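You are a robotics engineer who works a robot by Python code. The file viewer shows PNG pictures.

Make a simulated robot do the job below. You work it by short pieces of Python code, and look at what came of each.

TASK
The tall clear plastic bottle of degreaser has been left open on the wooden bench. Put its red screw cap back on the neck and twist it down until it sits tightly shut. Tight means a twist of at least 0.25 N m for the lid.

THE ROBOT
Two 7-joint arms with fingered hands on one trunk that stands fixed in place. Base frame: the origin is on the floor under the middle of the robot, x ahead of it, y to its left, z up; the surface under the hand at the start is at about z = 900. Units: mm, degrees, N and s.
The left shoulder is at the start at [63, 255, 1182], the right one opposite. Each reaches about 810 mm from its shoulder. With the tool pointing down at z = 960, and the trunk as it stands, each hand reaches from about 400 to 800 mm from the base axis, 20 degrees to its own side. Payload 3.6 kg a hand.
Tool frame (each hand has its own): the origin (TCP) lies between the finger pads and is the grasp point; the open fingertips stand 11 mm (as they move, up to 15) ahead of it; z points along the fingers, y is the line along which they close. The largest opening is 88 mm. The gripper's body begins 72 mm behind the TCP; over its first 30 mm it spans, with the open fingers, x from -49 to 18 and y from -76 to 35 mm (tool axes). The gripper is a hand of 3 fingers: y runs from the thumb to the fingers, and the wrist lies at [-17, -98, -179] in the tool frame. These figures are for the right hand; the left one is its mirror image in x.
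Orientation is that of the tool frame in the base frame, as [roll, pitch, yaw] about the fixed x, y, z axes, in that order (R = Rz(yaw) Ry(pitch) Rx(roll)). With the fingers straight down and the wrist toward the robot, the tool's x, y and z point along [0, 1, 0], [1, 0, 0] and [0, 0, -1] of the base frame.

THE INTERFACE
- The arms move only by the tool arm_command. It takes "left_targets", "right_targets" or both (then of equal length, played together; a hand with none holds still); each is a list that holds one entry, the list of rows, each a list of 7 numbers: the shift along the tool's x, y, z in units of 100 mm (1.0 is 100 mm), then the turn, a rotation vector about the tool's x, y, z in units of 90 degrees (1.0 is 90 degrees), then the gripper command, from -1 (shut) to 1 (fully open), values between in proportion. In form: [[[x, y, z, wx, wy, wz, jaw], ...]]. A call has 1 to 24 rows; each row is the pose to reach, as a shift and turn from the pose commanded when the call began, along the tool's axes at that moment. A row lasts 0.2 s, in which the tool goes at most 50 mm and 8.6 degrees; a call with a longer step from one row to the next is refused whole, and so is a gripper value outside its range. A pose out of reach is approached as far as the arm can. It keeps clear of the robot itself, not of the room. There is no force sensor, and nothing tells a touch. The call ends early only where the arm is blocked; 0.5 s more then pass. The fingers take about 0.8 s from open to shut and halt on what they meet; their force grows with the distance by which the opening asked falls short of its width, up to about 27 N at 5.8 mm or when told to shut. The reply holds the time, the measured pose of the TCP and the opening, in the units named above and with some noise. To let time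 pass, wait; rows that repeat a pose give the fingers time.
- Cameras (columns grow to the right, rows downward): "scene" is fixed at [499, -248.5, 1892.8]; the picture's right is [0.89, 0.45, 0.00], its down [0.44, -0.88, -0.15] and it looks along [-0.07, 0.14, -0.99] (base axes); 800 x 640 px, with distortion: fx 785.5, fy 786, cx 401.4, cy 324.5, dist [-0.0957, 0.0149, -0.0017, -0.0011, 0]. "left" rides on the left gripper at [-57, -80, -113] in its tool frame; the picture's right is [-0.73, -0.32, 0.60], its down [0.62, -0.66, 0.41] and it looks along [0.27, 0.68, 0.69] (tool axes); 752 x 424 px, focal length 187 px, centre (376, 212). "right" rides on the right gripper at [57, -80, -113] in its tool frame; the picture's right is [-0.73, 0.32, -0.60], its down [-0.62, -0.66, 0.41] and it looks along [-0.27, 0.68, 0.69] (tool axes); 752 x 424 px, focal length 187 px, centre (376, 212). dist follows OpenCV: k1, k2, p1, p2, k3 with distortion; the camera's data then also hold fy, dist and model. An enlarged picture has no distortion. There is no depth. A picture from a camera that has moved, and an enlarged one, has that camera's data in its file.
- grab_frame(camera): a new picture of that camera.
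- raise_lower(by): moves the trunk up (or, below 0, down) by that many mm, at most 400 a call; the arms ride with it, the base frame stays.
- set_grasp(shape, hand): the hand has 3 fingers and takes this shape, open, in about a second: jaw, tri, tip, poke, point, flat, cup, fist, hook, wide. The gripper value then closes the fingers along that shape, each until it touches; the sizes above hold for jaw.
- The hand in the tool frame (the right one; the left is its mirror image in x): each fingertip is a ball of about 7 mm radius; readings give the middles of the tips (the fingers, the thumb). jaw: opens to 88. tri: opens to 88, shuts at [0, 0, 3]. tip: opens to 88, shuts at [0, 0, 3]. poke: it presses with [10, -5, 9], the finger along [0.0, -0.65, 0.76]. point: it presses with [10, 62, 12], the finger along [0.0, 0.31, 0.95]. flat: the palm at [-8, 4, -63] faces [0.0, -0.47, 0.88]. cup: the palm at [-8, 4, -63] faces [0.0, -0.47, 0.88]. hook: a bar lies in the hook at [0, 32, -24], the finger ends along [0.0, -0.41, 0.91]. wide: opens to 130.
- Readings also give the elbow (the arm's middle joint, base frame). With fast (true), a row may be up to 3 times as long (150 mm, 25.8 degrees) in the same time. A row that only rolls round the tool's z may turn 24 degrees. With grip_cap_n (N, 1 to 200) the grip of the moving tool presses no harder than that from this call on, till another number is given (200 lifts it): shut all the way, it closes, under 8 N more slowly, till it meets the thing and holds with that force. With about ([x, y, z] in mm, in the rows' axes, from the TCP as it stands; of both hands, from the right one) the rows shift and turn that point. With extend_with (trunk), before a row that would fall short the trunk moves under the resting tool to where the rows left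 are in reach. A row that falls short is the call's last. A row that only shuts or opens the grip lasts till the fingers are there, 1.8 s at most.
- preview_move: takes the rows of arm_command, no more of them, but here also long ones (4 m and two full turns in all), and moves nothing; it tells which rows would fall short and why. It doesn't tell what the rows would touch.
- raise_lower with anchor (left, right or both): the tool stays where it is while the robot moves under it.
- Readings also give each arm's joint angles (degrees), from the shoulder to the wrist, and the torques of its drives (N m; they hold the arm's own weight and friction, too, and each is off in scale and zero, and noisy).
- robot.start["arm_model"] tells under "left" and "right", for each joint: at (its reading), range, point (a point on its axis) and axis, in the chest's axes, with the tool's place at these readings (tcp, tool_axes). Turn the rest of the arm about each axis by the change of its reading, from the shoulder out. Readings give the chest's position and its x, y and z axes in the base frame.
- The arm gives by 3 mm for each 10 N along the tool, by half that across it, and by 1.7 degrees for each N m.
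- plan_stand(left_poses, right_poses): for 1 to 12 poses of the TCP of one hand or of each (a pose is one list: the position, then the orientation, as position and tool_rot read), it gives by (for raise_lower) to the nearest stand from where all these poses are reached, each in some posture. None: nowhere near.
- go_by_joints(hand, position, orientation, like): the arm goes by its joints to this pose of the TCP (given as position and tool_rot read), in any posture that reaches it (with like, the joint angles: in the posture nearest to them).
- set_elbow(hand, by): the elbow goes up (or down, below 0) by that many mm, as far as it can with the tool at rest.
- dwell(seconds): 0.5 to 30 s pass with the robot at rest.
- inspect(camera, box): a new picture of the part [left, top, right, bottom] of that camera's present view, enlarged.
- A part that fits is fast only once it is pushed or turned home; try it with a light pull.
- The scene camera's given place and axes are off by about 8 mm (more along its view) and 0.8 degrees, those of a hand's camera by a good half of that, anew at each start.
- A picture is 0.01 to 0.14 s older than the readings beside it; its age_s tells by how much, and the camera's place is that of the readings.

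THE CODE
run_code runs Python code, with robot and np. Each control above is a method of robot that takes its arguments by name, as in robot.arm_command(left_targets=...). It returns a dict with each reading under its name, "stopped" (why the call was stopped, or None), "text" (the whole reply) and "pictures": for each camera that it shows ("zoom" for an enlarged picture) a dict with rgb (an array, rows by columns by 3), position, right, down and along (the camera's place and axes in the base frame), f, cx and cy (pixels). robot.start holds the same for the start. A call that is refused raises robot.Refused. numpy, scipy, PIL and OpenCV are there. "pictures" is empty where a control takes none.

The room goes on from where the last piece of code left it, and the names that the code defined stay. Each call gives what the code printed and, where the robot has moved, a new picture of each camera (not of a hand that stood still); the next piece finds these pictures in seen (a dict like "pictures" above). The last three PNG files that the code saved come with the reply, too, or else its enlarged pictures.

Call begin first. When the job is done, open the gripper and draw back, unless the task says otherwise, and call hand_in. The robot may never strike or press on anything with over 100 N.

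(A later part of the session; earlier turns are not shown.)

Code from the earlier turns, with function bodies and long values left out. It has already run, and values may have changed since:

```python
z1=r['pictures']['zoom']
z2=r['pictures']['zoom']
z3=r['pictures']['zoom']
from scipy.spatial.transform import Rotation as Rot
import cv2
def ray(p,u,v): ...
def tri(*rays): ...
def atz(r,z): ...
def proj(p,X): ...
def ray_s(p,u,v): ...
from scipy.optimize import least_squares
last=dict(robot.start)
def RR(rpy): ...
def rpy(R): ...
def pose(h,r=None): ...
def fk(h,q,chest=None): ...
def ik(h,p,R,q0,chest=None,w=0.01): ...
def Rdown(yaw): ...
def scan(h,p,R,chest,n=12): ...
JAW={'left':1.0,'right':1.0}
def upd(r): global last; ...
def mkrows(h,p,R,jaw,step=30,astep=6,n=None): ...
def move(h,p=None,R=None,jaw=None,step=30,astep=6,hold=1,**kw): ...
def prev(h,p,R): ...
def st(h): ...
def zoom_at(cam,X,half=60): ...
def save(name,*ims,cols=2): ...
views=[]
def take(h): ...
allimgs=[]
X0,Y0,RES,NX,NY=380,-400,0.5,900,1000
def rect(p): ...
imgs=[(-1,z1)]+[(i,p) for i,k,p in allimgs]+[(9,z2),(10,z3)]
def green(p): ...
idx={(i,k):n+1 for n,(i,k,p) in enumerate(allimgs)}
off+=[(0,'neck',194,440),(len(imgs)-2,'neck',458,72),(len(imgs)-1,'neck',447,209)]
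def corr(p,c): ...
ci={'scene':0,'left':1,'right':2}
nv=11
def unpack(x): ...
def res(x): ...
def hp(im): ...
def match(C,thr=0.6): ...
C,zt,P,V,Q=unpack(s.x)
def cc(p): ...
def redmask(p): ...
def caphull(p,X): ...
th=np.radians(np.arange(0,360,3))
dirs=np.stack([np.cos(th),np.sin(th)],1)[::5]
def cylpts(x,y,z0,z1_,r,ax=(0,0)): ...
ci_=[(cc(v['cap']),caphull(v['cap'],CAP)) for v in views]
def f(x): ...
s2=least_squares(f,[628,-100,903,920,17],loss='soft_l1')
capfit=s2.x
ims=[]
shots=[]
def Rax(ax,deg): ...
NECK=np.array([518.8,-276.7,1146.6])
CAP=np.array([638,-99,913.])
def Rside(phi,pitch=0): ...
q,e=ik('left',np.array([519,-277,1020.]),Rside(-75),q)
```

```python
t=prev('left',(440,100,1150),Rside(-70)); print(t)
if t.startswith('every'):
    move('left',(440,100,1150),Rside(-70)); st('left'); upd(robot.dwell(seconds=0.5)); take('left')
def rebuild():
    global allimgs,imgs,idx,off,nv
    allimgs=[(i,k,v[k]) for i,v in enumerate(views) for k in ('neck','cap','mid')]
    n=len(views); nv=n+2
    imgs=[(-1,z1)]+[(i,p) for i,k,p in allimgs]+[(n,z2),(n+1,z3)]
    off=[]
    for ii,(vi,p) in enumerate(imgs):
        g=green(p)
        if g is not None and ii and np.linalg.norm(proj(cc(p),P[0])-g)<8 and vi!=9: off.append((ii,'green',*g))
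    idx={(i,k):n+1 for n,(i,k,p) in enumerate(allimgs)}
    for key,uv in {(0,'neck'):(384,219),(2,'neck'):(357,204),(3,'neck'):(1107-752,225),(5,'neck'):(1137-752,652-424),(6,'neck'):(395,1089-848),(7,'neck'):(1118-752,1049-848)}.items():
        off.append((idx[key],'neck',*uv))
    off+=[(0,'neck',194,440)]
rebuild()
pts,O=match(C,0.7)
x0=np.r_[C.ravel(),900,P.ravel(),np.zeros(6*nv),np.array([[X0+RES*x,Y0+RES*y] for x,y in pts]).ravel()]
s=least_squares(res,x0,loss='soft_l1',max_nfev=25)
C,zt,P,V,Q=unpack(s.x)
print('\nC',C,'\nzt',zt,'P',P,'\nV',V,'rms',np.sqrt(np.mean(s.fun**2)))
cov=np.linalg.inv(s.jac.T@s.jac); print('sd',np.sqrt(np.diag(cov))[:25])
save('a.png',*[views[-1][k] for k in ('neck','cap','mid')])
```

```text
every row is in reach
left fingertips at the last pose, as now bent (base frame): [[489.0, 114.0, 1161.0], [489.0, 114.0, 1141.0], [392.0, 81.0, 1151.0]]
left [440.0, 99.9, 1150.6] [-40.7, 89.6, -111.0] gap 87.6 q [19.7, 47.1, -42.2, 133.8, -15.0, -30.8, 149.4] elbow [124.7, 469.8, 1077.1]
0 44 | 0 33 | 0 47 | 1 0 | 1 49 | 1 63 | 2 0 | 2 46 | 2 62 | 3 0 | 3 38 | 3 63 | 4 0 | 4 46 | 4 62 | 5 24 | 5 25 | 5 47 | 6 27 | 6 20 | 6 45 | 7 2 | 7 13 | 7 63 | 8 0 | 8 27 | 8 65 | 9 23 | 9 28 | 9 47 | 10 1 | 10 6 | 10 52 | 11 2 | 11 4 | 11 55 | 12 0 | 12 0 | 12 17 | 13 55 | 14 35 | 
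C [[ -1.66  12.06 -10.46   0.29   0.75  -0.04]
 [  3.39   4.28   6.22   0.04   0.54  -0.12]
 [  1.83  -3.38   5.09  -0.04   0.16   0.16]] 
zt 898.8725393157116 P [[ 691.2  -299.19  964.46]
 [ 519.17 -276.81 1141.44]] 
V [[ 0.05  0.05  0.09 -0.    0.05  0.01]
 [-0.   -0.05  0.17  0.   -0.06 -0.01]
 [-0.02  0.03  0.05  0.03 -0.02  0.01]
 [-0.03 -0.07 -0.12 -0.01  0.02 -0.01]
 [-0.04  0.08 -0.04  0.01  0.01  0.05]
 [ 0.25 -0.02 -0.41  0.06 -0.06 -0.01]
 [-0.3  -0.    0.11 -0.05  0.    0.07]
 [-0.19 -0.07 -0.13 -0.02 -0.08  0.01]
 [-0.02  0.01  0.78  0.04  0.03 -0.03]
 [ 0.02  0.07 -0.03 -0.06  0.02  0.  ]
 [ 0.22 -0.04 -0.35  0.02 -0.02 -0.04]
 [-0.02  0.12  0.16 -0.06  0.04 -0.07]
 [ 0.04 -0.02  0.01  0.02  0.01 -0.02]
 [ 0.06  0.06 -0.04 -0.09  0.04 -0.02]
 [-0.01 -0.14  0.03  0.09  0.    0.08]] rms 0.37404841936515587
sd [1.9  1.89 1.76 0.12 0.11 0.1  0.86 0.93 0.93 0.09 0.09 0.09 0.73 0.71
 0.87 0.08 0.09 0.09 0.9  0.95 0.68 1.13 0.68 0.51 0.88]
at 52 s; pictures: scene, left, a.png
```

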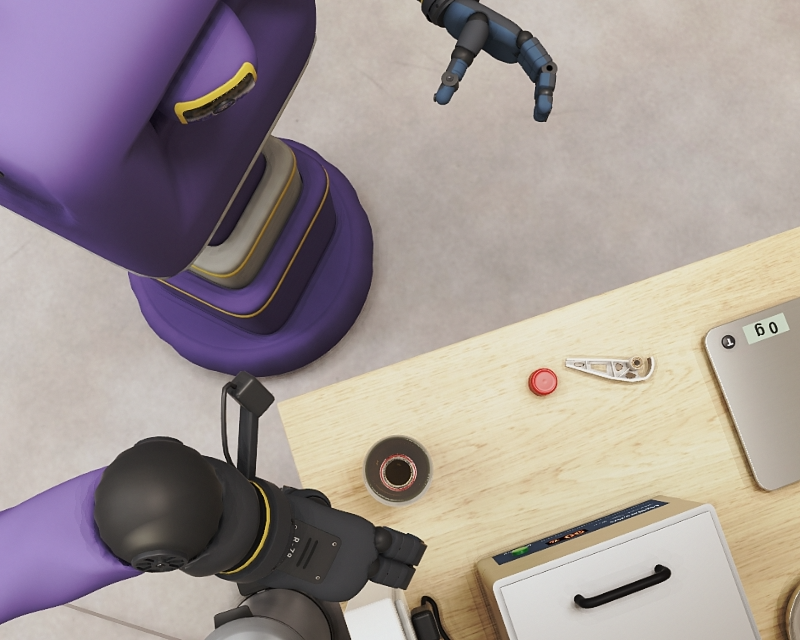

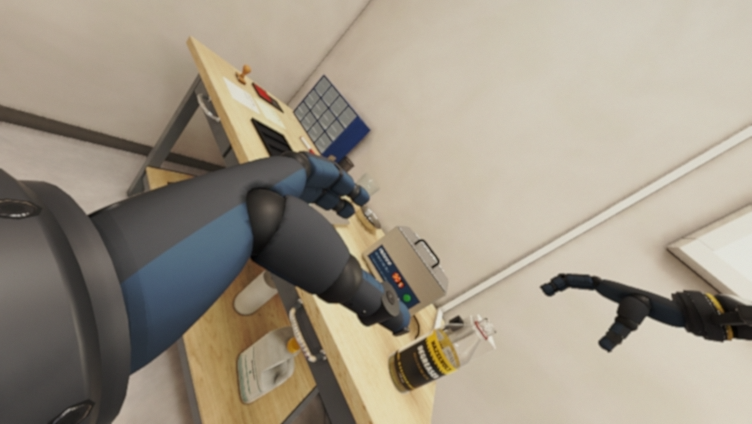

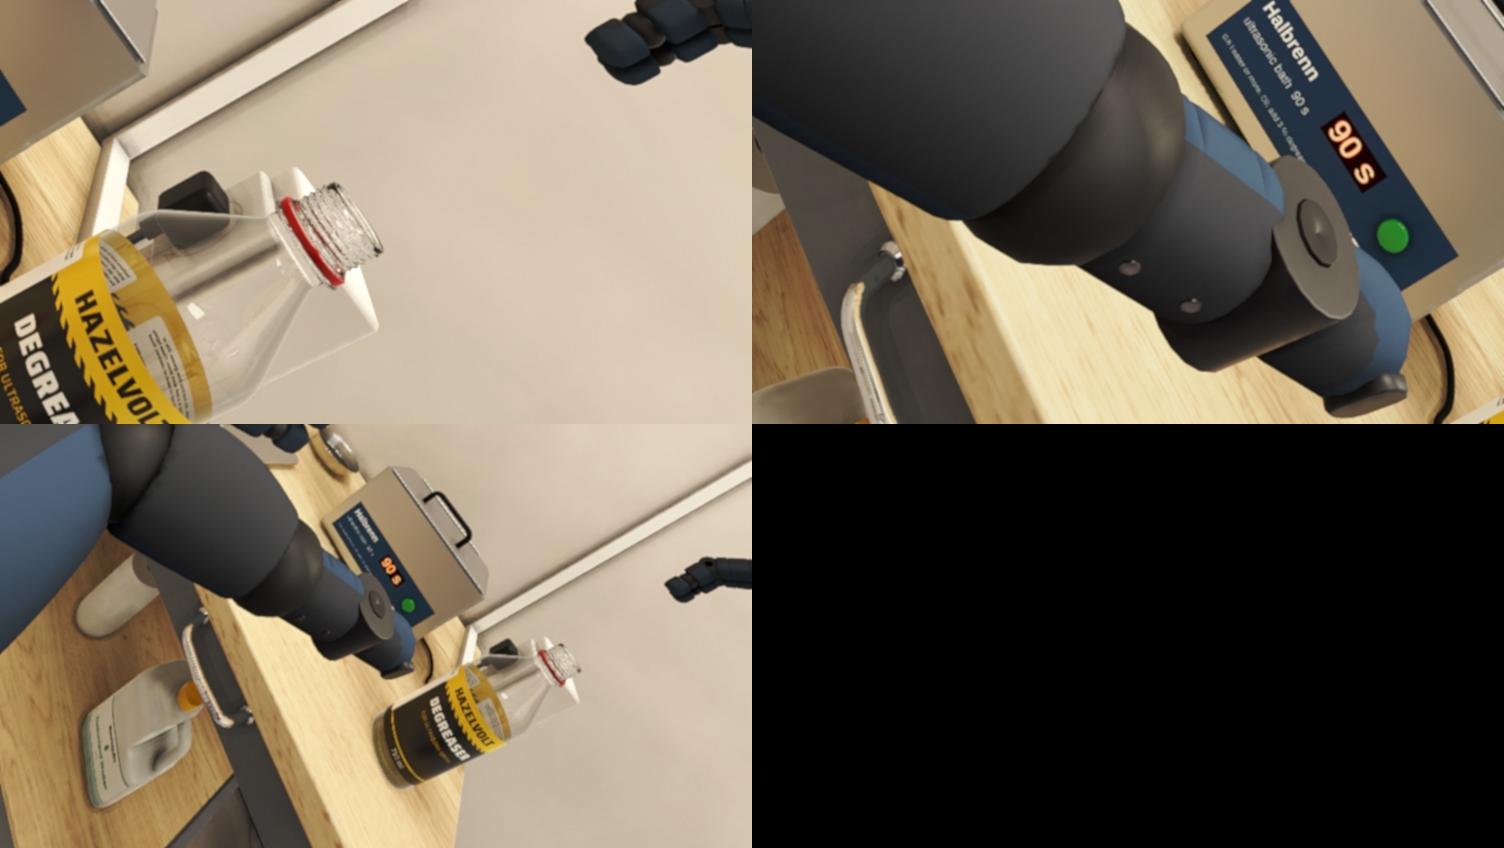

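```python
ci_=[(cc(v['cap']),caphull(v['cap'],CAP)) for v in views[:12]]
s2=least_squares(f,[638,-100,900,920,17],loss='soft_l1'); print('cap',s2.x,np.sqrt(np.mean(s2.fun**2))); capfit=s2.x
def orth(B):
    U,_,Vt=np.linalg.svd(B); return U@Vt
CB={}
for h in ('left','right'):
    CB[h]=orth(np.mean([v['pose'][1].T@np.stack([v['cap'][k] for k in ('right','down','along')],1) for v in views if v['h']==h],0))
CO={'right':np.array([57.3,-79.7,-112.8]),'left':np.array([-57.3,-79.7,-112.8])}
def tp_from(c,h):
    R=orth(np.stack([c[k] for k in ('right','down','along')],1))@CB[h].T
    return np.array(c['position'])-R@CO[h],R
def tp(h): return tp_from(robot.grab_frame(camera=h)['pictures'][h],h)
rpose=pose
def pose(h,r=None): return tp(h)
def clear(h):
    _,_,pts_,_=fk(h,last[h+'_joint angles']); p,_=tp(h)
    seg=np.r_[np.linspace(pts_[1],pts_[3],20),np.linspace(pts_[3],pts_[5],30),np.linspace(pts_[5],p,20)]
    d=np.hypot(np.hypot(*(seg[:,:2]-NECK[:2]).T),np.maximum(seg[:,2]-NECK[2],0)); return d.min().round(),seg[d.argmin()].round()
NECK=P[1].copy()
cx_,cy_=capfit[:2]
print(prev('right',(cx_,cy_,1240),Rdown(80)))
move('right',(cx_,cy_,1240),Rdown(80)); st('right'); print(clear('right'))
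print(prev('right',(cx_,cy_,912),Rdown(80)))
move('right',(cx_,cy_,1100),Rdown(80),jaw=0.4); st('right'); print(clear('right'),tp('right')[0])
```

```text
cap [638.14 -98.87 898.1  918.38  16.7 ] 1.5233382631044208
every row is in reach
right fingertips at the last pose, as now bent (base frame): [[689.0, -100.0, 1238.0], [686.0, -120.0, 1238.0], [586.0, -92.0, 1240.0]]
right [637.6, -100.0, 1242.9] [-179.8, 0.1, 79.7] gap 81.8 q [105.4, 14.3, -85.0, 65.0, -114.6, 84.3, -119.6] elbow [338.2, -304.4, 1354.0]
(np.float64(234.0), array([ 639., -102., 1242.]))
every row is in reach
right fingertips at the last pose, as now bent (base frame): [[689.0, -97.0, 909.0], [686.0, -117.0, 909.0], [586.0, -89.0, 910.0]]
right [637.2, -102.6, 1100.4] [-179.9, 0.1, 79.7] gap 60.8 q [93.2, 17.4, -91.7, 72.1, -123.7, 74.1, -109.7] elbow [344.6, -320.1, 1289.7]
(np.float64(178.0), array([ 444., -205., 1286.])) [ 638.56 -101.35 1100.53]
at 58 s; pictures: scene, right
```

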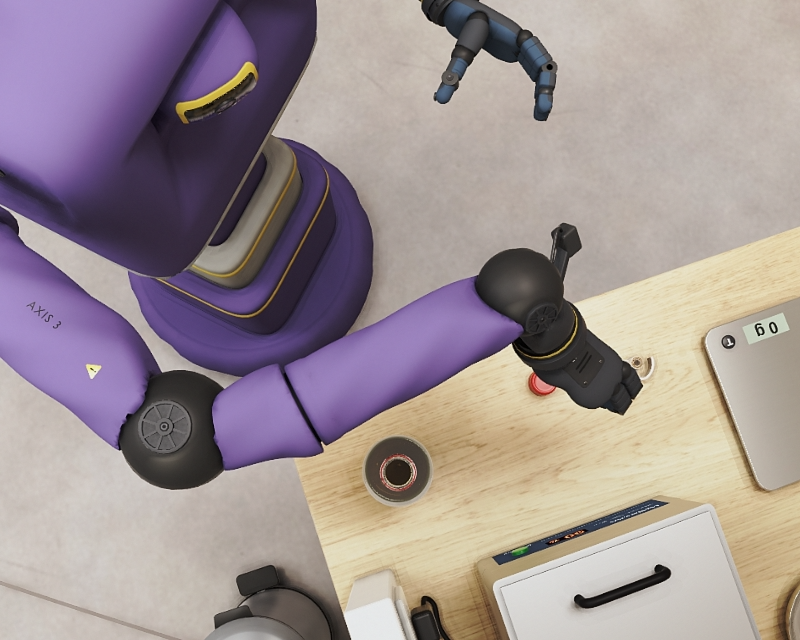

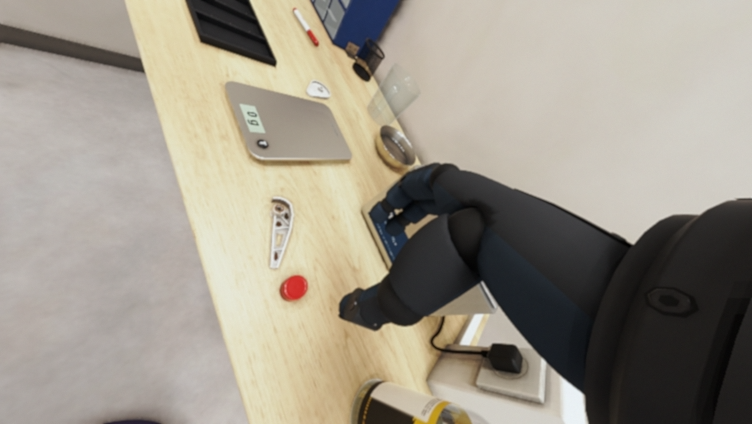

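```python
move('right',(cx_,cy_,1010),Rdown(80)); st('right'); print(clear('right'),tp('right')[0])
za=zoom_at('right',CAP,45)
move('right',(cx_,cy_,950),Rdown(80),step=20); st('right'); print(clear('right'),tp('right')[0],rpy(tp('right')[1]))
zb=zoom_at('right',CAP,50)
def overlay(p,X,col=(0,255,255),im=None,k=3):
    im=p['rgb'].copy() if im is None else im
    for u,w in proj(cc(p),X)[::k]: cv2.circle(im,(int(u),int(w)),1,col,-1)
    return im
ci_=[(cc(z),caphull(z,CAP)) for z in (za,zb)]
s3=least_squares(lambda x:f([x[0],x[1],*capfit[2:]]),capfit[:2],loss='soft_l1'); print(s3.x,np.sqrt(np.mean(s3.fun**2)))
save('a.png',overlay(za,cylpts(*capfit)),overlay(zb,cylpts(*capfit)))
```

```text
right [637.3, -100.2, 1010.5] [179.8, -0.1, 80.3] gap 61.0 q [85.0, 15.8, -95.9, 68.9, -130.5, 65.9, -105.3] elbow [342.1, -311.9, 1245.8]
(np.float64(132.0), array([ 449., -192., 1214.])) [ 638.7   -98.97 1009.1 ]
right [637.2, -98.4, 949.9] [-179.9, 0.0, 79.9] gap 61.0 q [79.6, 13.0, -98.3, 62.8, -134.2, 60.5, -103.3] elbow [339.7, -298.7, 1211.2]
(np.float64(120.0), array([ 441., -191., 1171.])) [638.18 -97.78 950.14] [-179.98    0.06   79.91]
[638.52 -99.77] 3.081047747113764
at 61 s; pictures: scene, right, a.png
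```

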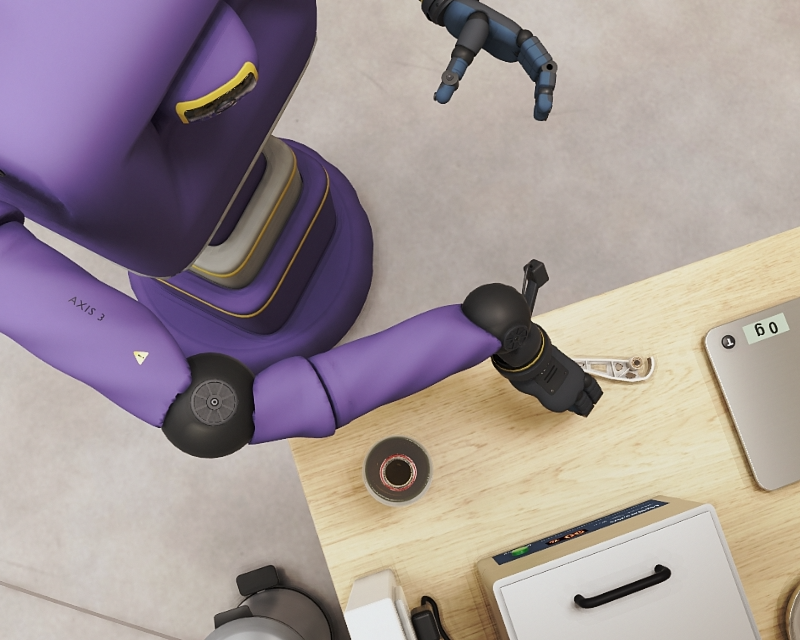

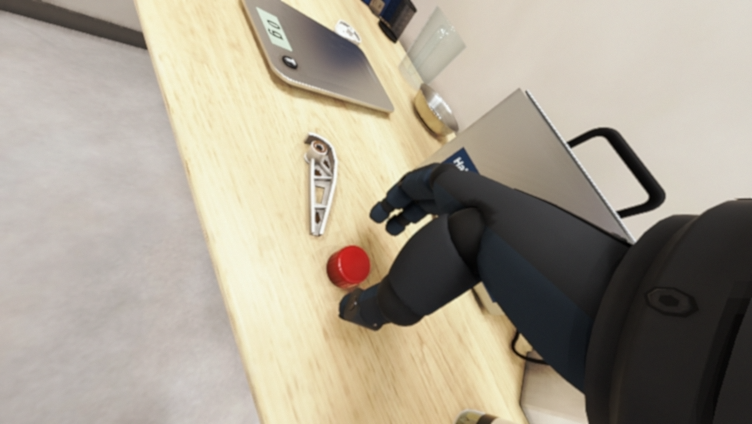

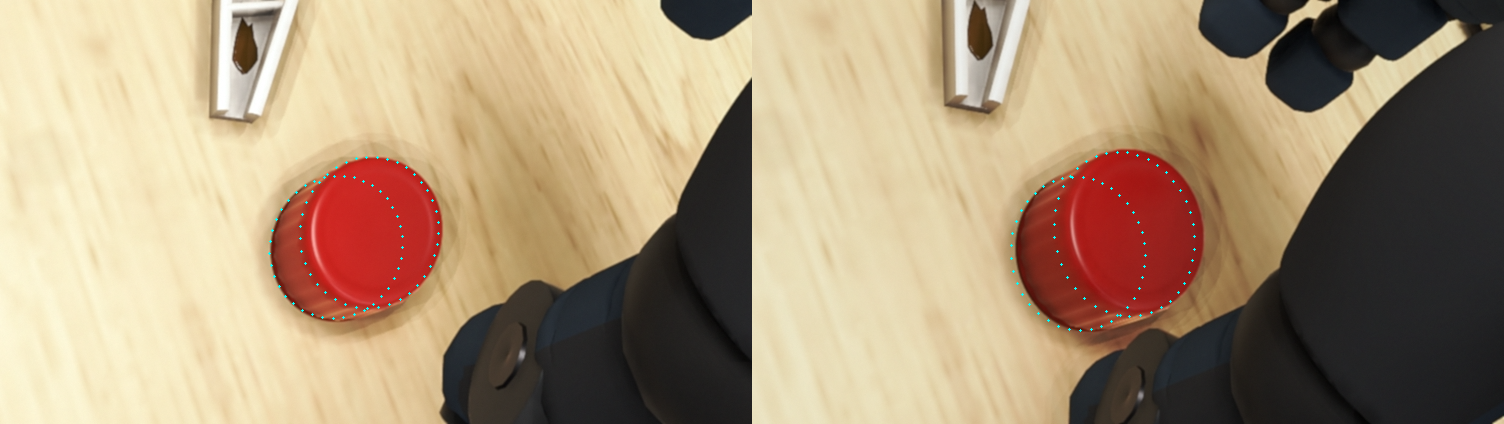

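```python
cx_,cy_=638.6,-99.8
move('right',(cx_,cy_,926),Rdown(80),jaw=0.2,step=12); print(tp('right')[0],last['right_position'])
move('right',(cx_,cy_,913.5),Rdown(80),step=8); print(tp('right')[0],last['right_position'],last['right_joint torques'])
za=zoom_at('right',CAP,50)
def grip(h,j,n=2,**kw):
    JAW[h]=j
    r=upd(robot.arm_command(**{h+'_targets':[[[0,0,0,0,0,0,j]]*n]},**kw)); print(h,'gap',r[h+'_finger_gap'],r[h+'_fingertips'],r[h+'_position']); return r
grip('right',-0.1)
grip('right',-1,n=3,grip_cap_n=7)
zb=zoom_at('right',CAP,50)
grip('right',-1,n=3,grip_cap_n=15)
zc_=zoom_at('right',CAP,50)
print(tp('right')[0],last['right_joint torques'])
save('a.png',*[overlay(z,cylpts(cx_,cy_,*capfit[2:])) for z in (za,zb,zc_)])
```

```text
[637.29 -99.53 923.69] [636.1, -99.6, 926.2]
[ 640.45 -101.29  915.3 ] [639.8, -100.1, 914.7] [15.55, -2.57, 4.05, -0.11, -0.36, -0.46, 0.11]
right gap 40.0 [[11.0, 26.9, 2.8], [-9.8, 27.0, 3.3], [0.6, -27.0, 1.6]] [639.9, -100.0, 914.6]
right gap 29.7 [[10.1, 19.9, 2.6], [-9.9, 21.2, 3.1], [-0.5, -25.1, 2.5]] [639.9, -100.0, 914.7]
right gap 26.1 [[10.1, 18.8, 3.0], [-9.8, 18.9, 3.1], [0.0, -22.8, 1.8]] [639.9, -100.0, 914.8]
[ 640.58 -101.16  915.3 ] [15.92, -1.63, 3.97, 0.3, -0.39, -0.3, 0.19]
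at 67 s; pictures: scene, right, a.png
```

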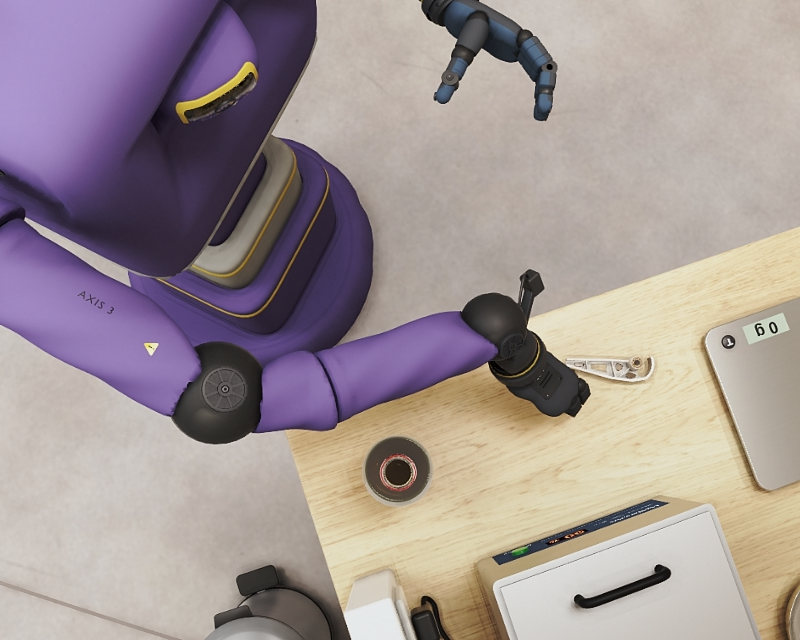

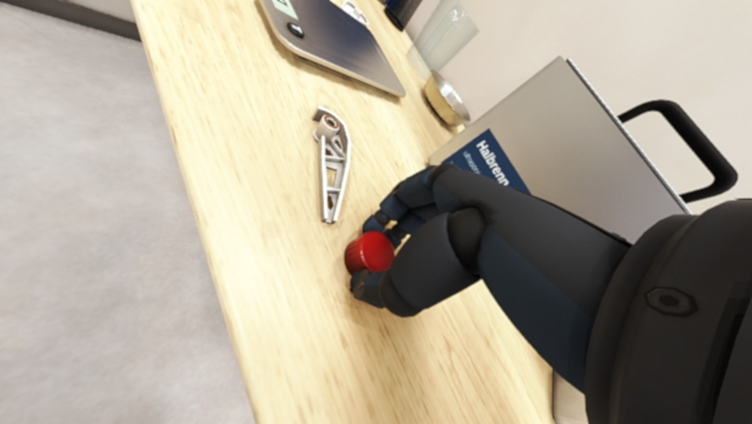

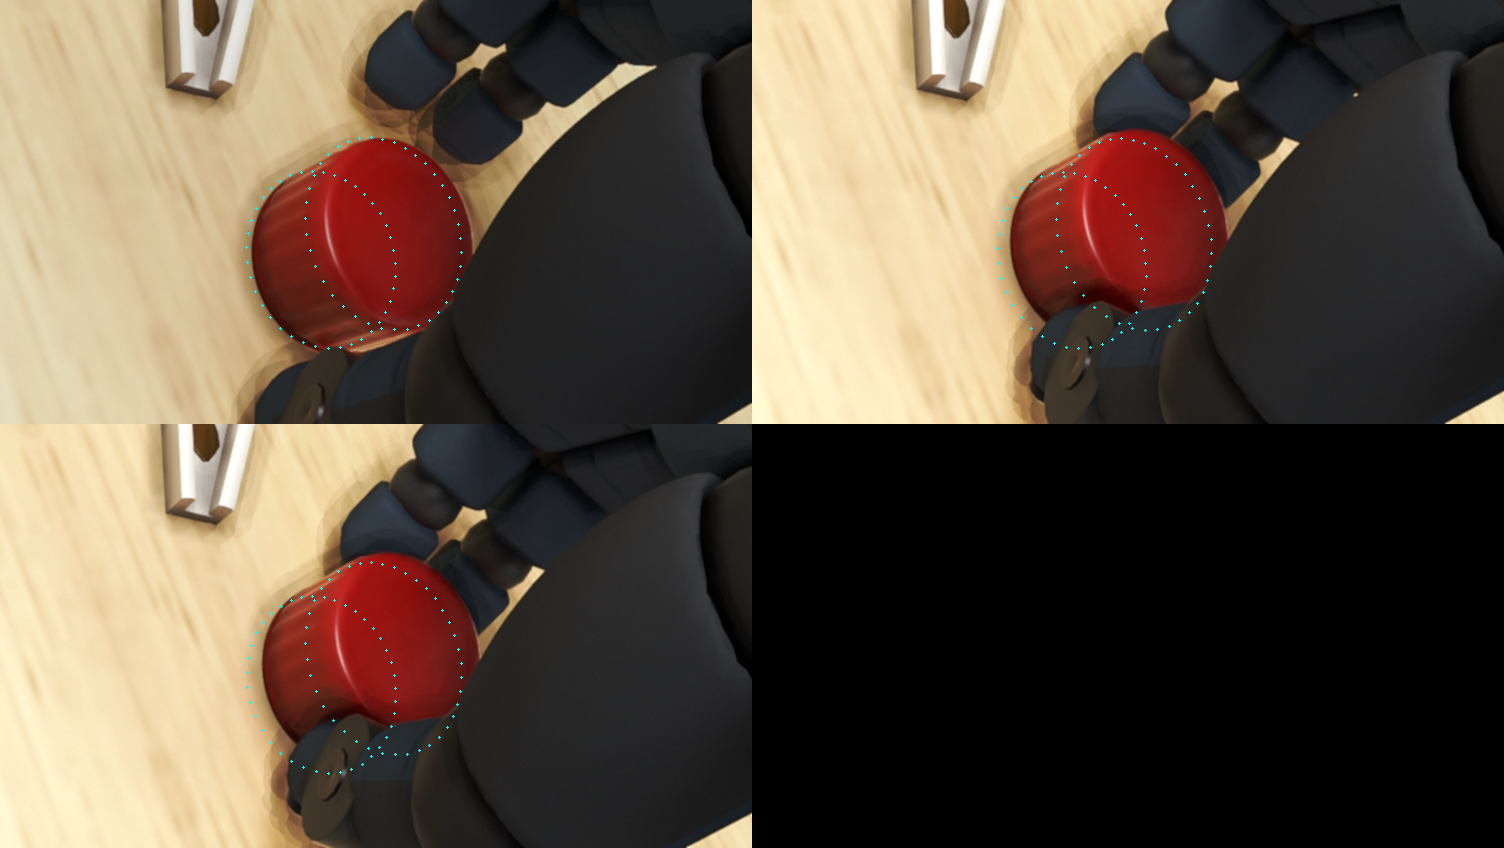

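```python
CMD={'right':(np.array([639.8,-100.5,914.8]),Rdown(80)),'left':(np.array([440,100,1150.]),Rside(-70))}
def pose(h,r=None): return CMD[h]
ERR={'left':[],'right':[]}
def move(h,p=None,R=None,jaw=None,step=30,astep=6,hold=1,quiet=False,**kw):
    p0,R0=CMD[h]
    p=p0 if p is None else np.asarray(p,float); R=R0 if R is None else R
    if jaw is not None: JAW[h]=jaw
    for k in range(8):
        p0,R0=CMD[h]
        rows=mkrows(h,p,R,JAW[h],step,astep)
        fin=len(rows)<=24-hold
        rows=(rows+[rows[-1]]*hold) if fin else rows[:22]
        r=upd(robot.arm_command(**{h+'_targets':[rows]},**kw))
        e=np.array(rows[-1]); CMD[h]=(p0+R0@e[:3]*100,R0@Rot.from_rotvec(e[3:6]*90,degrees=True).as_matrix())
        if r['stopped']:
            print(r['text']); CMD[h]=rpose(h); break
        if fin: break
    a,A=rpose(h); b,B=tp(h); c,Cc=CMD[h]
    e=np.r_[a-c,b-c,Rot.from_matrix(A@Cc.T).as_rotvec(degrees=True),Rot.from_matrix(B@Cc.T).as_rotvec(degrees=True)]
    ERR[h].append(e)
    if not quiet: print(h,'cmd',c,'dRead',e[:3],'dCam',e[3:6],'dRot',(e[6:9]+e[9:])/2,'gap',last[h+'_finger_gap'],'tq',last[h+'_joint torques'])
    return r
move('right',CMD['right'][0]+[0,0,25],step=10)
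za=zoom_at('right',CMD['right'][0],45)
move('right',(639.8,-100.5,1060)); print(clear('right'))
move('right',(639.8,-100.5,1230)); print(clear('right'))
zb=zoom_at('right',CMD['right'][0],45)
zc_=zoom_at('left',CMD['right'][0],40)
save('a.png',za,zb,zc_)
```

```text
right cmd [ 639.8 -100.5  939.8] dRead [-0.7 -1.6  1.1] dCam [ 2.04 -0.03  0.42] dRot [ 0.04  0.06 -0.12] gap 25.9 tq [16.26, -2.36, 4.68, -0.16, -0.33, -0.29, 0.13]
right cmd [ 639.8 -100.5 1060. ] dRead [-1.6  0.3 -0.4] dCam [-1.15 -1.36  0.62] dRot [-0.02  0.09 -0.1 ] gap 25.7 tq [16.6, -1.71, 5.1, -0.32, -0.32, -0.44, 0.11]
(np.float64(154.0), array([ 444., -204., 1254.]))
right cmd [ 639.8 -100.5 1230. ] dRead [-2.8  0.4  0.9] dCam [-0.4   0.81  0.45] dRot [ 0.03  0.19 -0.09] gap 25.7 tq [16.37, -1.41, 4.98, -1.01, -0.49, -0.51, 0.16]
(np.float64(232.0), array([ 639., -100., 1230.]))
at 71 s; pictures: scene, right, a.png
```

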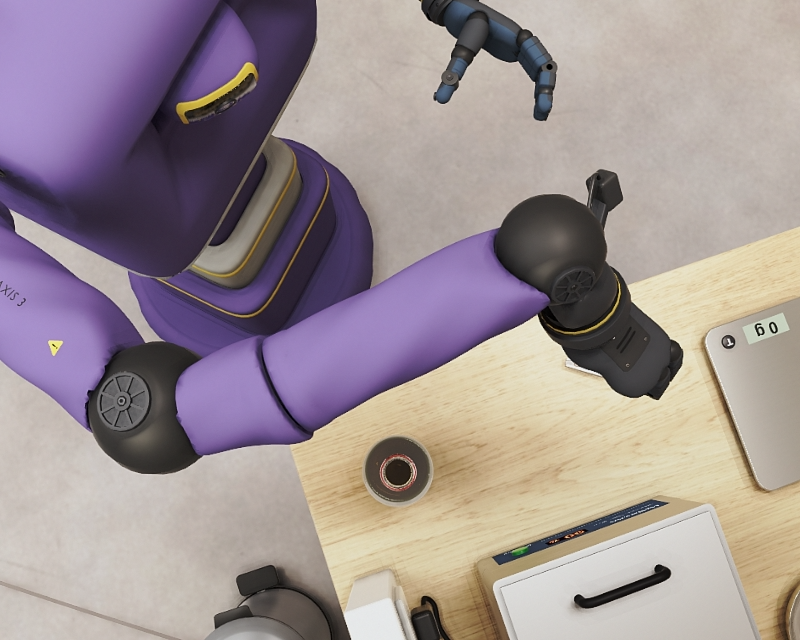

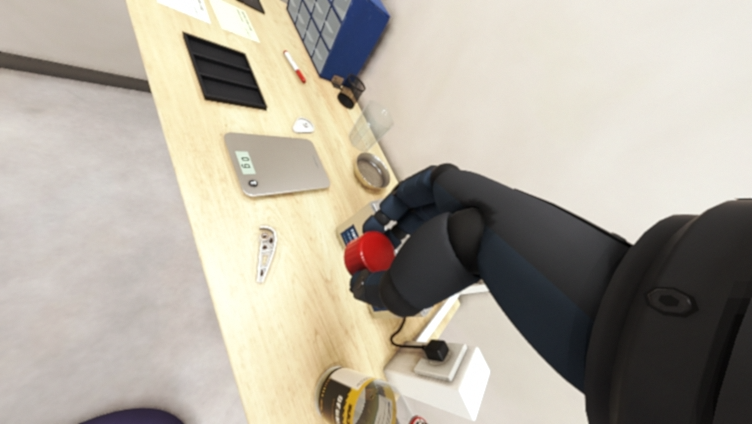

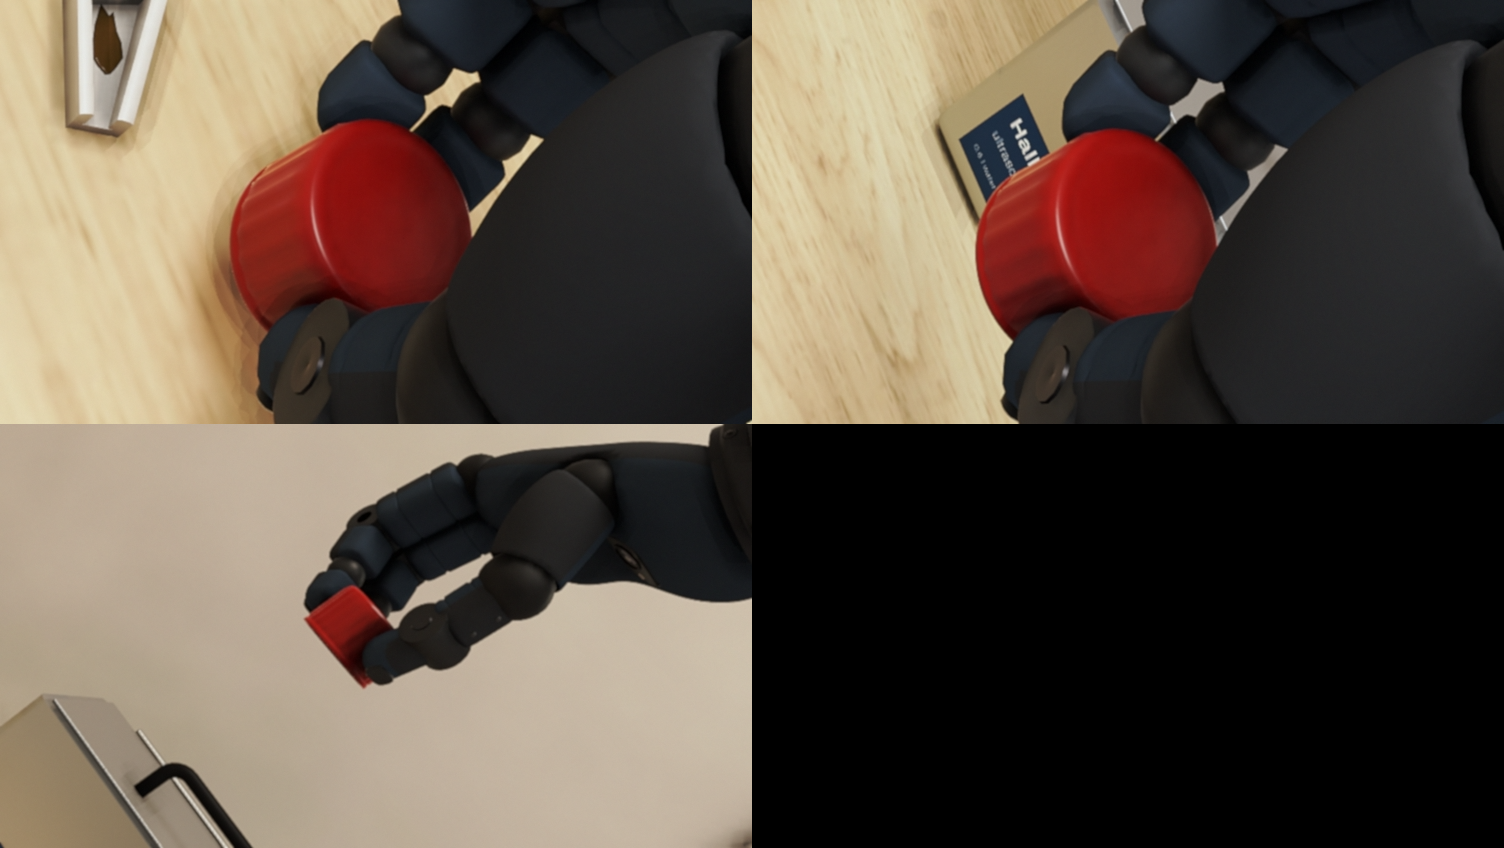

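```python
inhand=[(zb,zc_,CMD['right'])]
move('right',(560,-300,1240),Rdown(100)); st('right')
for phi in (-60,-75,-90):
    for z in (1010,1040):
        print(phi,z,prev('left',(519,-277,z),Rside(phi)))
def P6(p,R): return [*map(float,p),*map(float,rpy(R))]
for phi in (-60,-75,-90):
    r=robot.plan_stand(left_poses=[P6((519,-277,1015),Rside(phi))],right_poses=[P6((519,-277,1150),Rdown(115))]); print(phi,r['text'])
```

```text
right cmd [ 560. -300. 1240.] dRead [-4.4  0.1  1.9] dCam [-3.43  0.18  1.86] dRot [0.07 0.01 0.03] gap 25.5 tq [12.72, -3.16, 5.52, -0.83, -0.27, -0.56, 0.17]
right [555.6, -299.9, 1241.9] [180.0, -0.1, 100.0] gap 25.5 q [103.2, 55.0, -79.3, 95.2, -101.2, 76.5, -148.8] elbow [233.7, -493.3, 1329.4]
-60 1010 left hand would fall short: row 4, 5 (row 4: the arm would meet the robot's body; short by 10.0 mm and 0.0 degrees; the last pose is in reach with the trunk moved by -100.0 mm; with extend_with the robot looks for a place from which the rows are in reach)
left fingertips at the last pose, as now bent (base frame): [[563.0, -256.0, 1022.0], [563.0, -256.0, 1002.0], [473.0, -305.0, 1013.0]]
-60 1040 left hand would fall short: row 5 (row 5: the arm would meet the robot's body; short by 70.0 mm and 2.0 degrees; the last pose is in reach with the trunk moved by -50.0 mm; with extend_with the robot looks for a place from which the rows are in reach)
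left fingertips at the last pose, as now bent (base frame): [[563.0, -256.0, 1052.0], [563.0, -256.0, 1032.0], [473.0, -305.0, 1043.0]]
-75 1010 left hand would fall short: row 5 (row 5: the arm would meet the robot's body; short by 69.0 mm and 0.0 degrees; the last pose is in reach with the trunk moved by -50.0 mm; with extend_with the robot looks for a place from which the rows are in reach)
left fingertips at the last pose, as now bent (base frame): [[567.0, -268.0, 1022.0], [567.0, -268.0, 1002.0], [468.0, -292.0, 1013.0]]
-75 1040 left hand would fall short: row 5 (row 5: the arm would meet the robot's body; short by 57.0 mm and 0.0 degrees; the last pose is in reach with the trunk moved by -50.0 mm; with extend_with the robot looks for a place from which the rows are in reach)
left fingertips at the last pose, as now bent (base frame): [[567.0, -268.0, 1052.0], [567.0, -268.0, 1032.0], [468.0, -292.0, 1043.0]]
-90 1010 left hand would fall short: row 5 (row 5: the arm would meet the robot's body; short by 59.0 mm and 3.0 degrees; another posture of the arm reaches the last pose; with extend_with the robot looks for a place from which the rows are in reach)
left fingertips at the last pose, as now bent (base frame): [[568.0, -282.0, 1022.0], [568.0, -282.0, 1002.0], [466.0, -279.0, 1013.0]]
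-90 1040 left hand would fall short: row 5 (row 5: the arm would meet the robot's body; short by 37.0 mm and 2.0 degrees; another posture of the arm reaches the last pose; with extend_with the robot looks for a place from which the rows are in reach)
left fingertips at the last pose, as now bent (base frame): [[568.0, -282.0, 1052.0], [568.0, -282.0, 1032.0], [466.0, -279.0, 1043.0]]
code18:9: UserWarning: Gimbal lock detected. Setting third angle to zero since it is not possible to uniquely determine all angles.
  r=robot.plan_stand(left_poses=[P6((519,-277,1015),Rside(phi))],right_poses=[P6((519,-277,1150),Rdown(115))]); print(phi,r['text'])
-60 by: -300.0
-75 by: -200.0
-90 by: -300.0
at 73 s; pictures: scene, right
```

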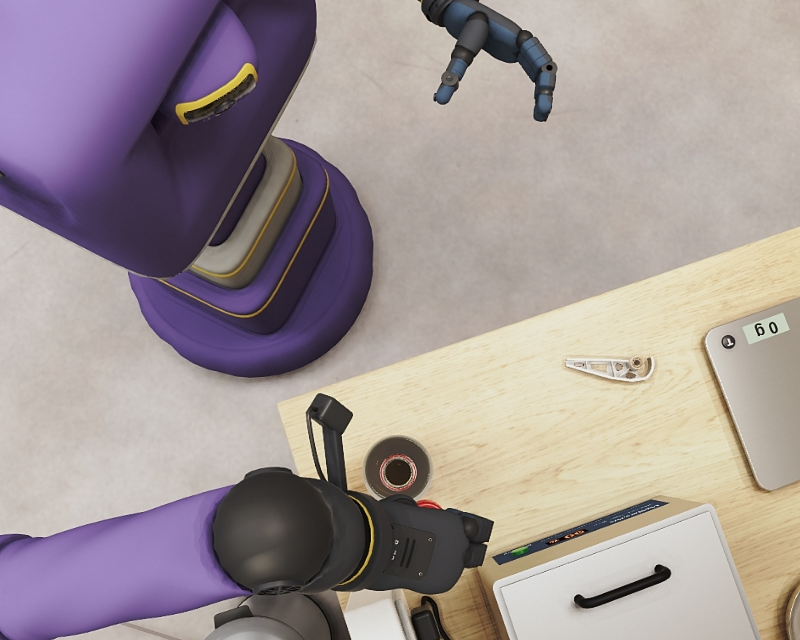

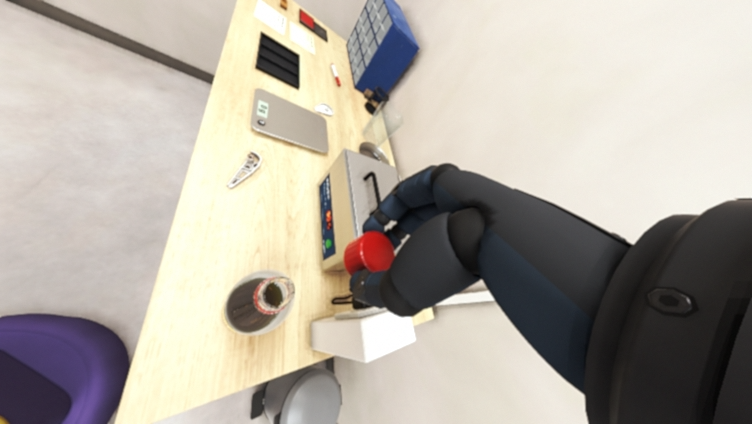

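```python
r=upd(robot.raise_lower(by=-120,anchor='both')); print(r['text'])
for phi in (-60,-75,-90):
    for z in (1010,1040):
        print(phi,z,prev('left',(519,-277,z),Rside(phi)).split('\n')[0])
```

```text
t: 74.8
left_position: [439.8, 99.8, 1152.4]
left_tool_rot: [-27.5, 89.7, -97.8]
left_finger_gap: 87.6
left_shape: jaw
left_fingertips: [[-9.8, 51.6, 2.5], [10.4, 50.6, 3.4], [0.2, -51.0, 1.5]]
left_joint angles: [32.7, 50.8, -42.1, 143.5, -1.6, -43.1, 146.5]
left_joint torques: [6.47, 3.09, 4.88, 3.79, -0.28, 0.41, -0.04]
left_elbow: [171.4, 483.2, 1040.7]
left hand out of reach, approached as far as the arm can: row 1
right_position: [555.1, -299.1, 1242.8]
right_tool_rot: [180.0, 0.0, 99.9]
right_finger_gap: 25.5
right_shape: jaw
right_fingertips: [[10.3, 19.1, 3.0], [-10.1, 18.4, 3.3], [0.0, -22.8, 1.8]]
right_joint angles: [111.6, 52.5, -74.9, 91.4, -97.3, 85.6, -150.7]
right_joint torques: [11.85, -3.63, 4.96, -0.71, -0.28, -0.86, 0.16]
right_elbow: [251.7, -485.2, 1283.1]
trunk travel left (down, up): [-360.0, 397.0]
chest position: [36.8, -0.2, 1217.1]
chest axes: [[0.996, 0.0, -0.0893], [0.0, 1.0, 0.0002], [0.0893, -0.0002, 0.996]]
-60 1010 left hand would fall short: row 5 (row 5: the arm would meet the robot's body; short by 35.0 mm and 1.0 degrees; the last pose is in reach with the trunk moved by -50.0 mm; with extend_with the robot looks for a place from which the rows are in reach)
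-60 1040 left hand would fall short: row 5 (row 5: the arm would meet the robot's body; short by 18.0 mm and 0.0 degrees; another posture of the arm reaches the last pose; with extend_with the robot looks for a place from which the rows are in reach)
-75 1010 left hand would fall short: row 5 (row 5: the arm would meet the robot's body; short by 7.0 mm and 0.0 degrees; another posture of the arm reaches the last pose; with extend_with the robot looks for a place from which the rows are in reach)
-75 1040 every row is in reach
-90 1010 every row is in reach
-90 1040 every row is in reach
at 75 s; pictures: scene
```

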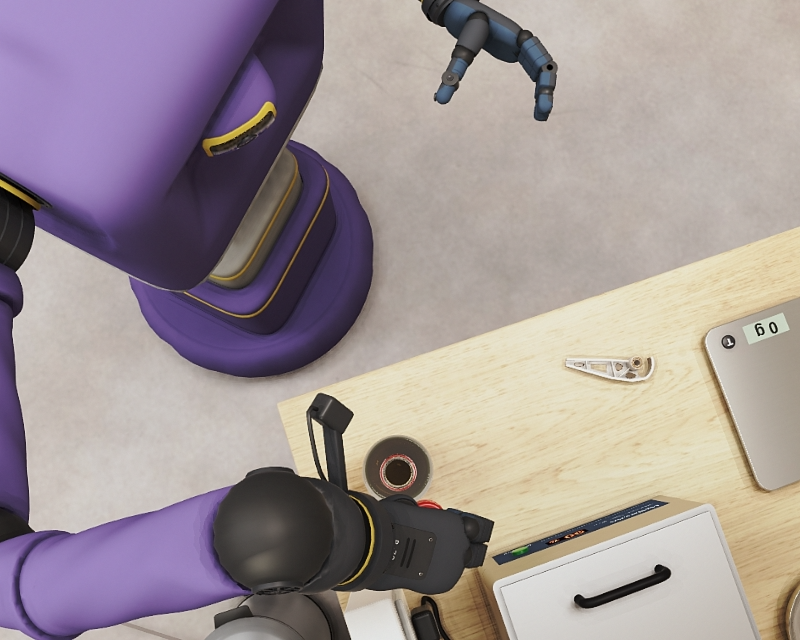

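```python
def resync(h):
    a,A=rpose(h); b,B=tp(h); CMD[h]=((a+b)/2,orth(A+B)); print('resync',h,CMD[h][0])
resync('left'); resync('right')
upd(robot.set_grasp(shape='wide',hand='left')); JAW['left']=1
print(prev('left',(519,-120,1035),Rside(-88)))
move('left',(519,-120,1035),Rside(-88)); st('left'); print(last['left_fingertips'])
r=upd(robot.raise_lower(by=-50,anchor='both')); print(r['text'])
resync('left'); resync('right')
za=zoom_at('left',[519,-277,1020],130)
im=overlay(za,cylpts(519.2,-276.8,900,1050,39),k=2); im=overlay(za,cylpts(519.2,-276.8,1122,1141.5,14),im=im)
zb=zoom_at('right',[519,-277,1020],60)
im2=overlay(zb,cylpts(519.2,-276.8,900,1050,39),k=2); im2=overlay(zb,cylpts(519.2,-276.8,1122,1141.5,14),im=im2)
save('a.png',im,im2)
```

```text
resync left [ 439.74  100.09 1152.84]
resync right [ 555.68 -299.   1242.7 ]
every row is in reach
left fingertips at the last pose, as now bent (base frame): [[590.0, -108.0, 1044.0], [590.0, -108.0, 1024.0], [447.0, -111.0, 1034.0]]
left cmd [ 519. -120. 1035.] dRead [-0.5  1.  -1.8] dCam [ 0.45  2.63 -1.25] dRot [0.01 0.01 0.07] gap 128.9 tq [9.52, -1.97, 4.21, 5.64, -0.05, 0.57, -0.01]
left [518.5, -119.0, 1033.2] [-162.4, 90.0, 109.7] gap 128.9 q [44.1, 13.3, -61.3, 93.4, -5.1, -15.3, 134.5] elbow [259.8, 301.0, 986.1]
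[[-10.1, 72.0, -11.0], [10.3, 72.1, -10.9], [0.2, -71.3, -13.4]]
t: 80.3
left_position: [519.0, -119.2, 1033.7]
left_tool_rot: [-162.4, 90.0, 109.7]
left_finger_gap: 128.9
left_shape: wide
left_fingertips: [[-10.1, 72.0, -11.0], [10.3, 72.1, -10.9], [0.2, -71.3, -13.4]]
left_joint angles: [51.8, 15.7, -63.9, 101.6, -2.8, -24.1, 138.3]
left_joint torques: [9.91, -1.85, 5.08, 4.63, -0.19, 0.6, -0.01]
left_elbow: [290.8, 316.8, 960.3]
right_position: [555.5, -299.5, 1240.8]
right_tool_rot: [180.0, -0.1, 99.9]
right_finger_gap: 25.2
right_shape: jaw
right_fingertips: [[10.3, 19.1, 3.0], [-10.1, 18.4, 3.3], [0.0, -22.8, 1.5]]
right_joint angles: [118.6, 50.2, -72.7, 87.8, -95.0, 91.7, -152.0]
right_joint torques: [11.56, -4.23, 4.65, -1.0, -0.29, -0.87, 0.12]
right_elbow: [269.8, -474.0, 1257.5]
trunk travel left (down, up): [-310.0, 447.0]
chest position: [50.7, -1.2, 1168.4]
chest axes: [[0.9923, 0.0001, -0.1241], [0.0, 1.0, 0.0008], [0.1241, -0.0008, 0.9923]]
resync left [ 519.45 -118.41 1033.96]
resync right [ 555.56 -299.58 1241.45]
at 80 s; pictures: scene, left, a.png
```

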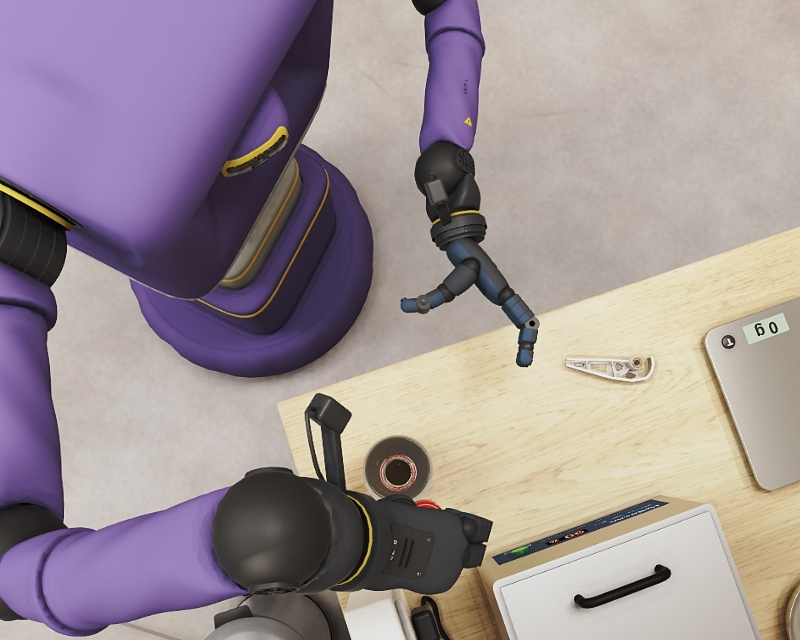

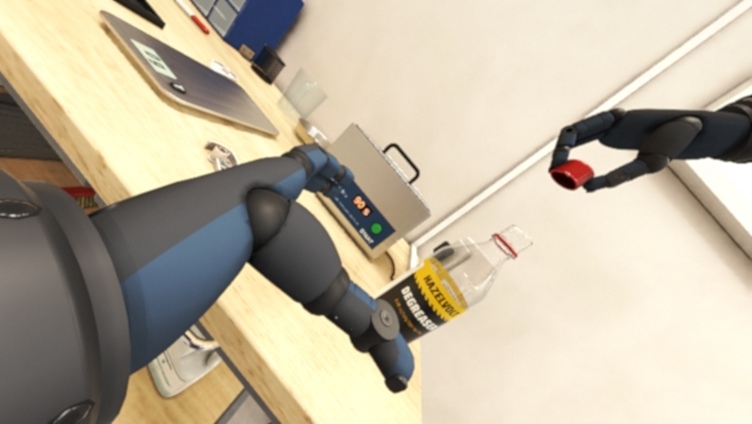

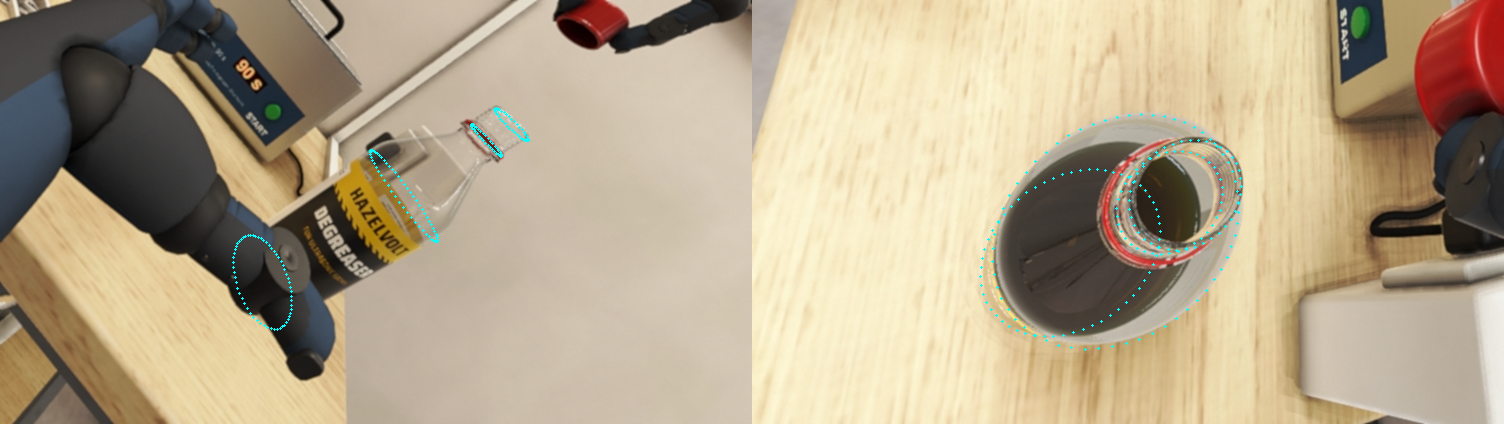

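```python
RL=Rside(-85); zl=RL[:,2]
Bc=np.array([519.2,-276.8,1020.])
print(prev('left',Bc+2*zl,RL))
move('left',Bc-90*zl,RL,jaw=0.7); print(last['left_fingertips']); st('left')
move('left',Bc-35*zl,RL,step=15); st('left')
za=robot.inspect(camera='scene',box=[320,360,520,520])['pictures']['zoom']
zb=zoom_at('right',[519,-277,1020],70)
save('a.png',za,zb)
```

```text
every row is in reach
left fingertips at the last pose, as now bent (base frame): [[590.0, -262.0, 1029.0], [590.0, -262.0, 1009.0], [447.0, -273.0, 1019.0]]
left cmd [ 511.36 -187.14 1020.  ] dRead [-1.86 -0.46 -1.7 ] dCam [-0.   -1.36 -0.28] dRot [0.08 0.03 0.01] gap 112.4 tq [9.48, -3.28, 3.92, 6.38, -0.15, 0.48, -0.01]
[[-10.2, 62.9, -4.1], [10.2, 61.0, -4.5], [0.1, -63.1, -6.6]]
left [509.5, -187.6, 1018.3] [-160.7, 89.9, 114.3] gap 112.4 q [45.8, 1.3, -61.5, 93.1, -12.4, -27.6, 135.2] elbow [274.0, 238.0, 937.3]
left cmd [ 516.15 -241.93 1020.  ] dRead [-1.55 -1.47 -2.2 ] dCam [-0.82 -1.79 -2.29] dRot [ 0.14  0.07 -0.03] gap 109.0 tq [10.07, -4.28, 4.31, 6.08, -0.14, 0.29, -0.15]
left [514.6, -243.4, 1017.8] [-160.7, 89.9, 114.3] gap 109.0 q [52.1, -6.5, -67.5, 81.3, -22.4, -27.3, 149.3] elbow [291.2, 191.0, 959.8]
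at 83 s; pictures: scene, left, a.png
```

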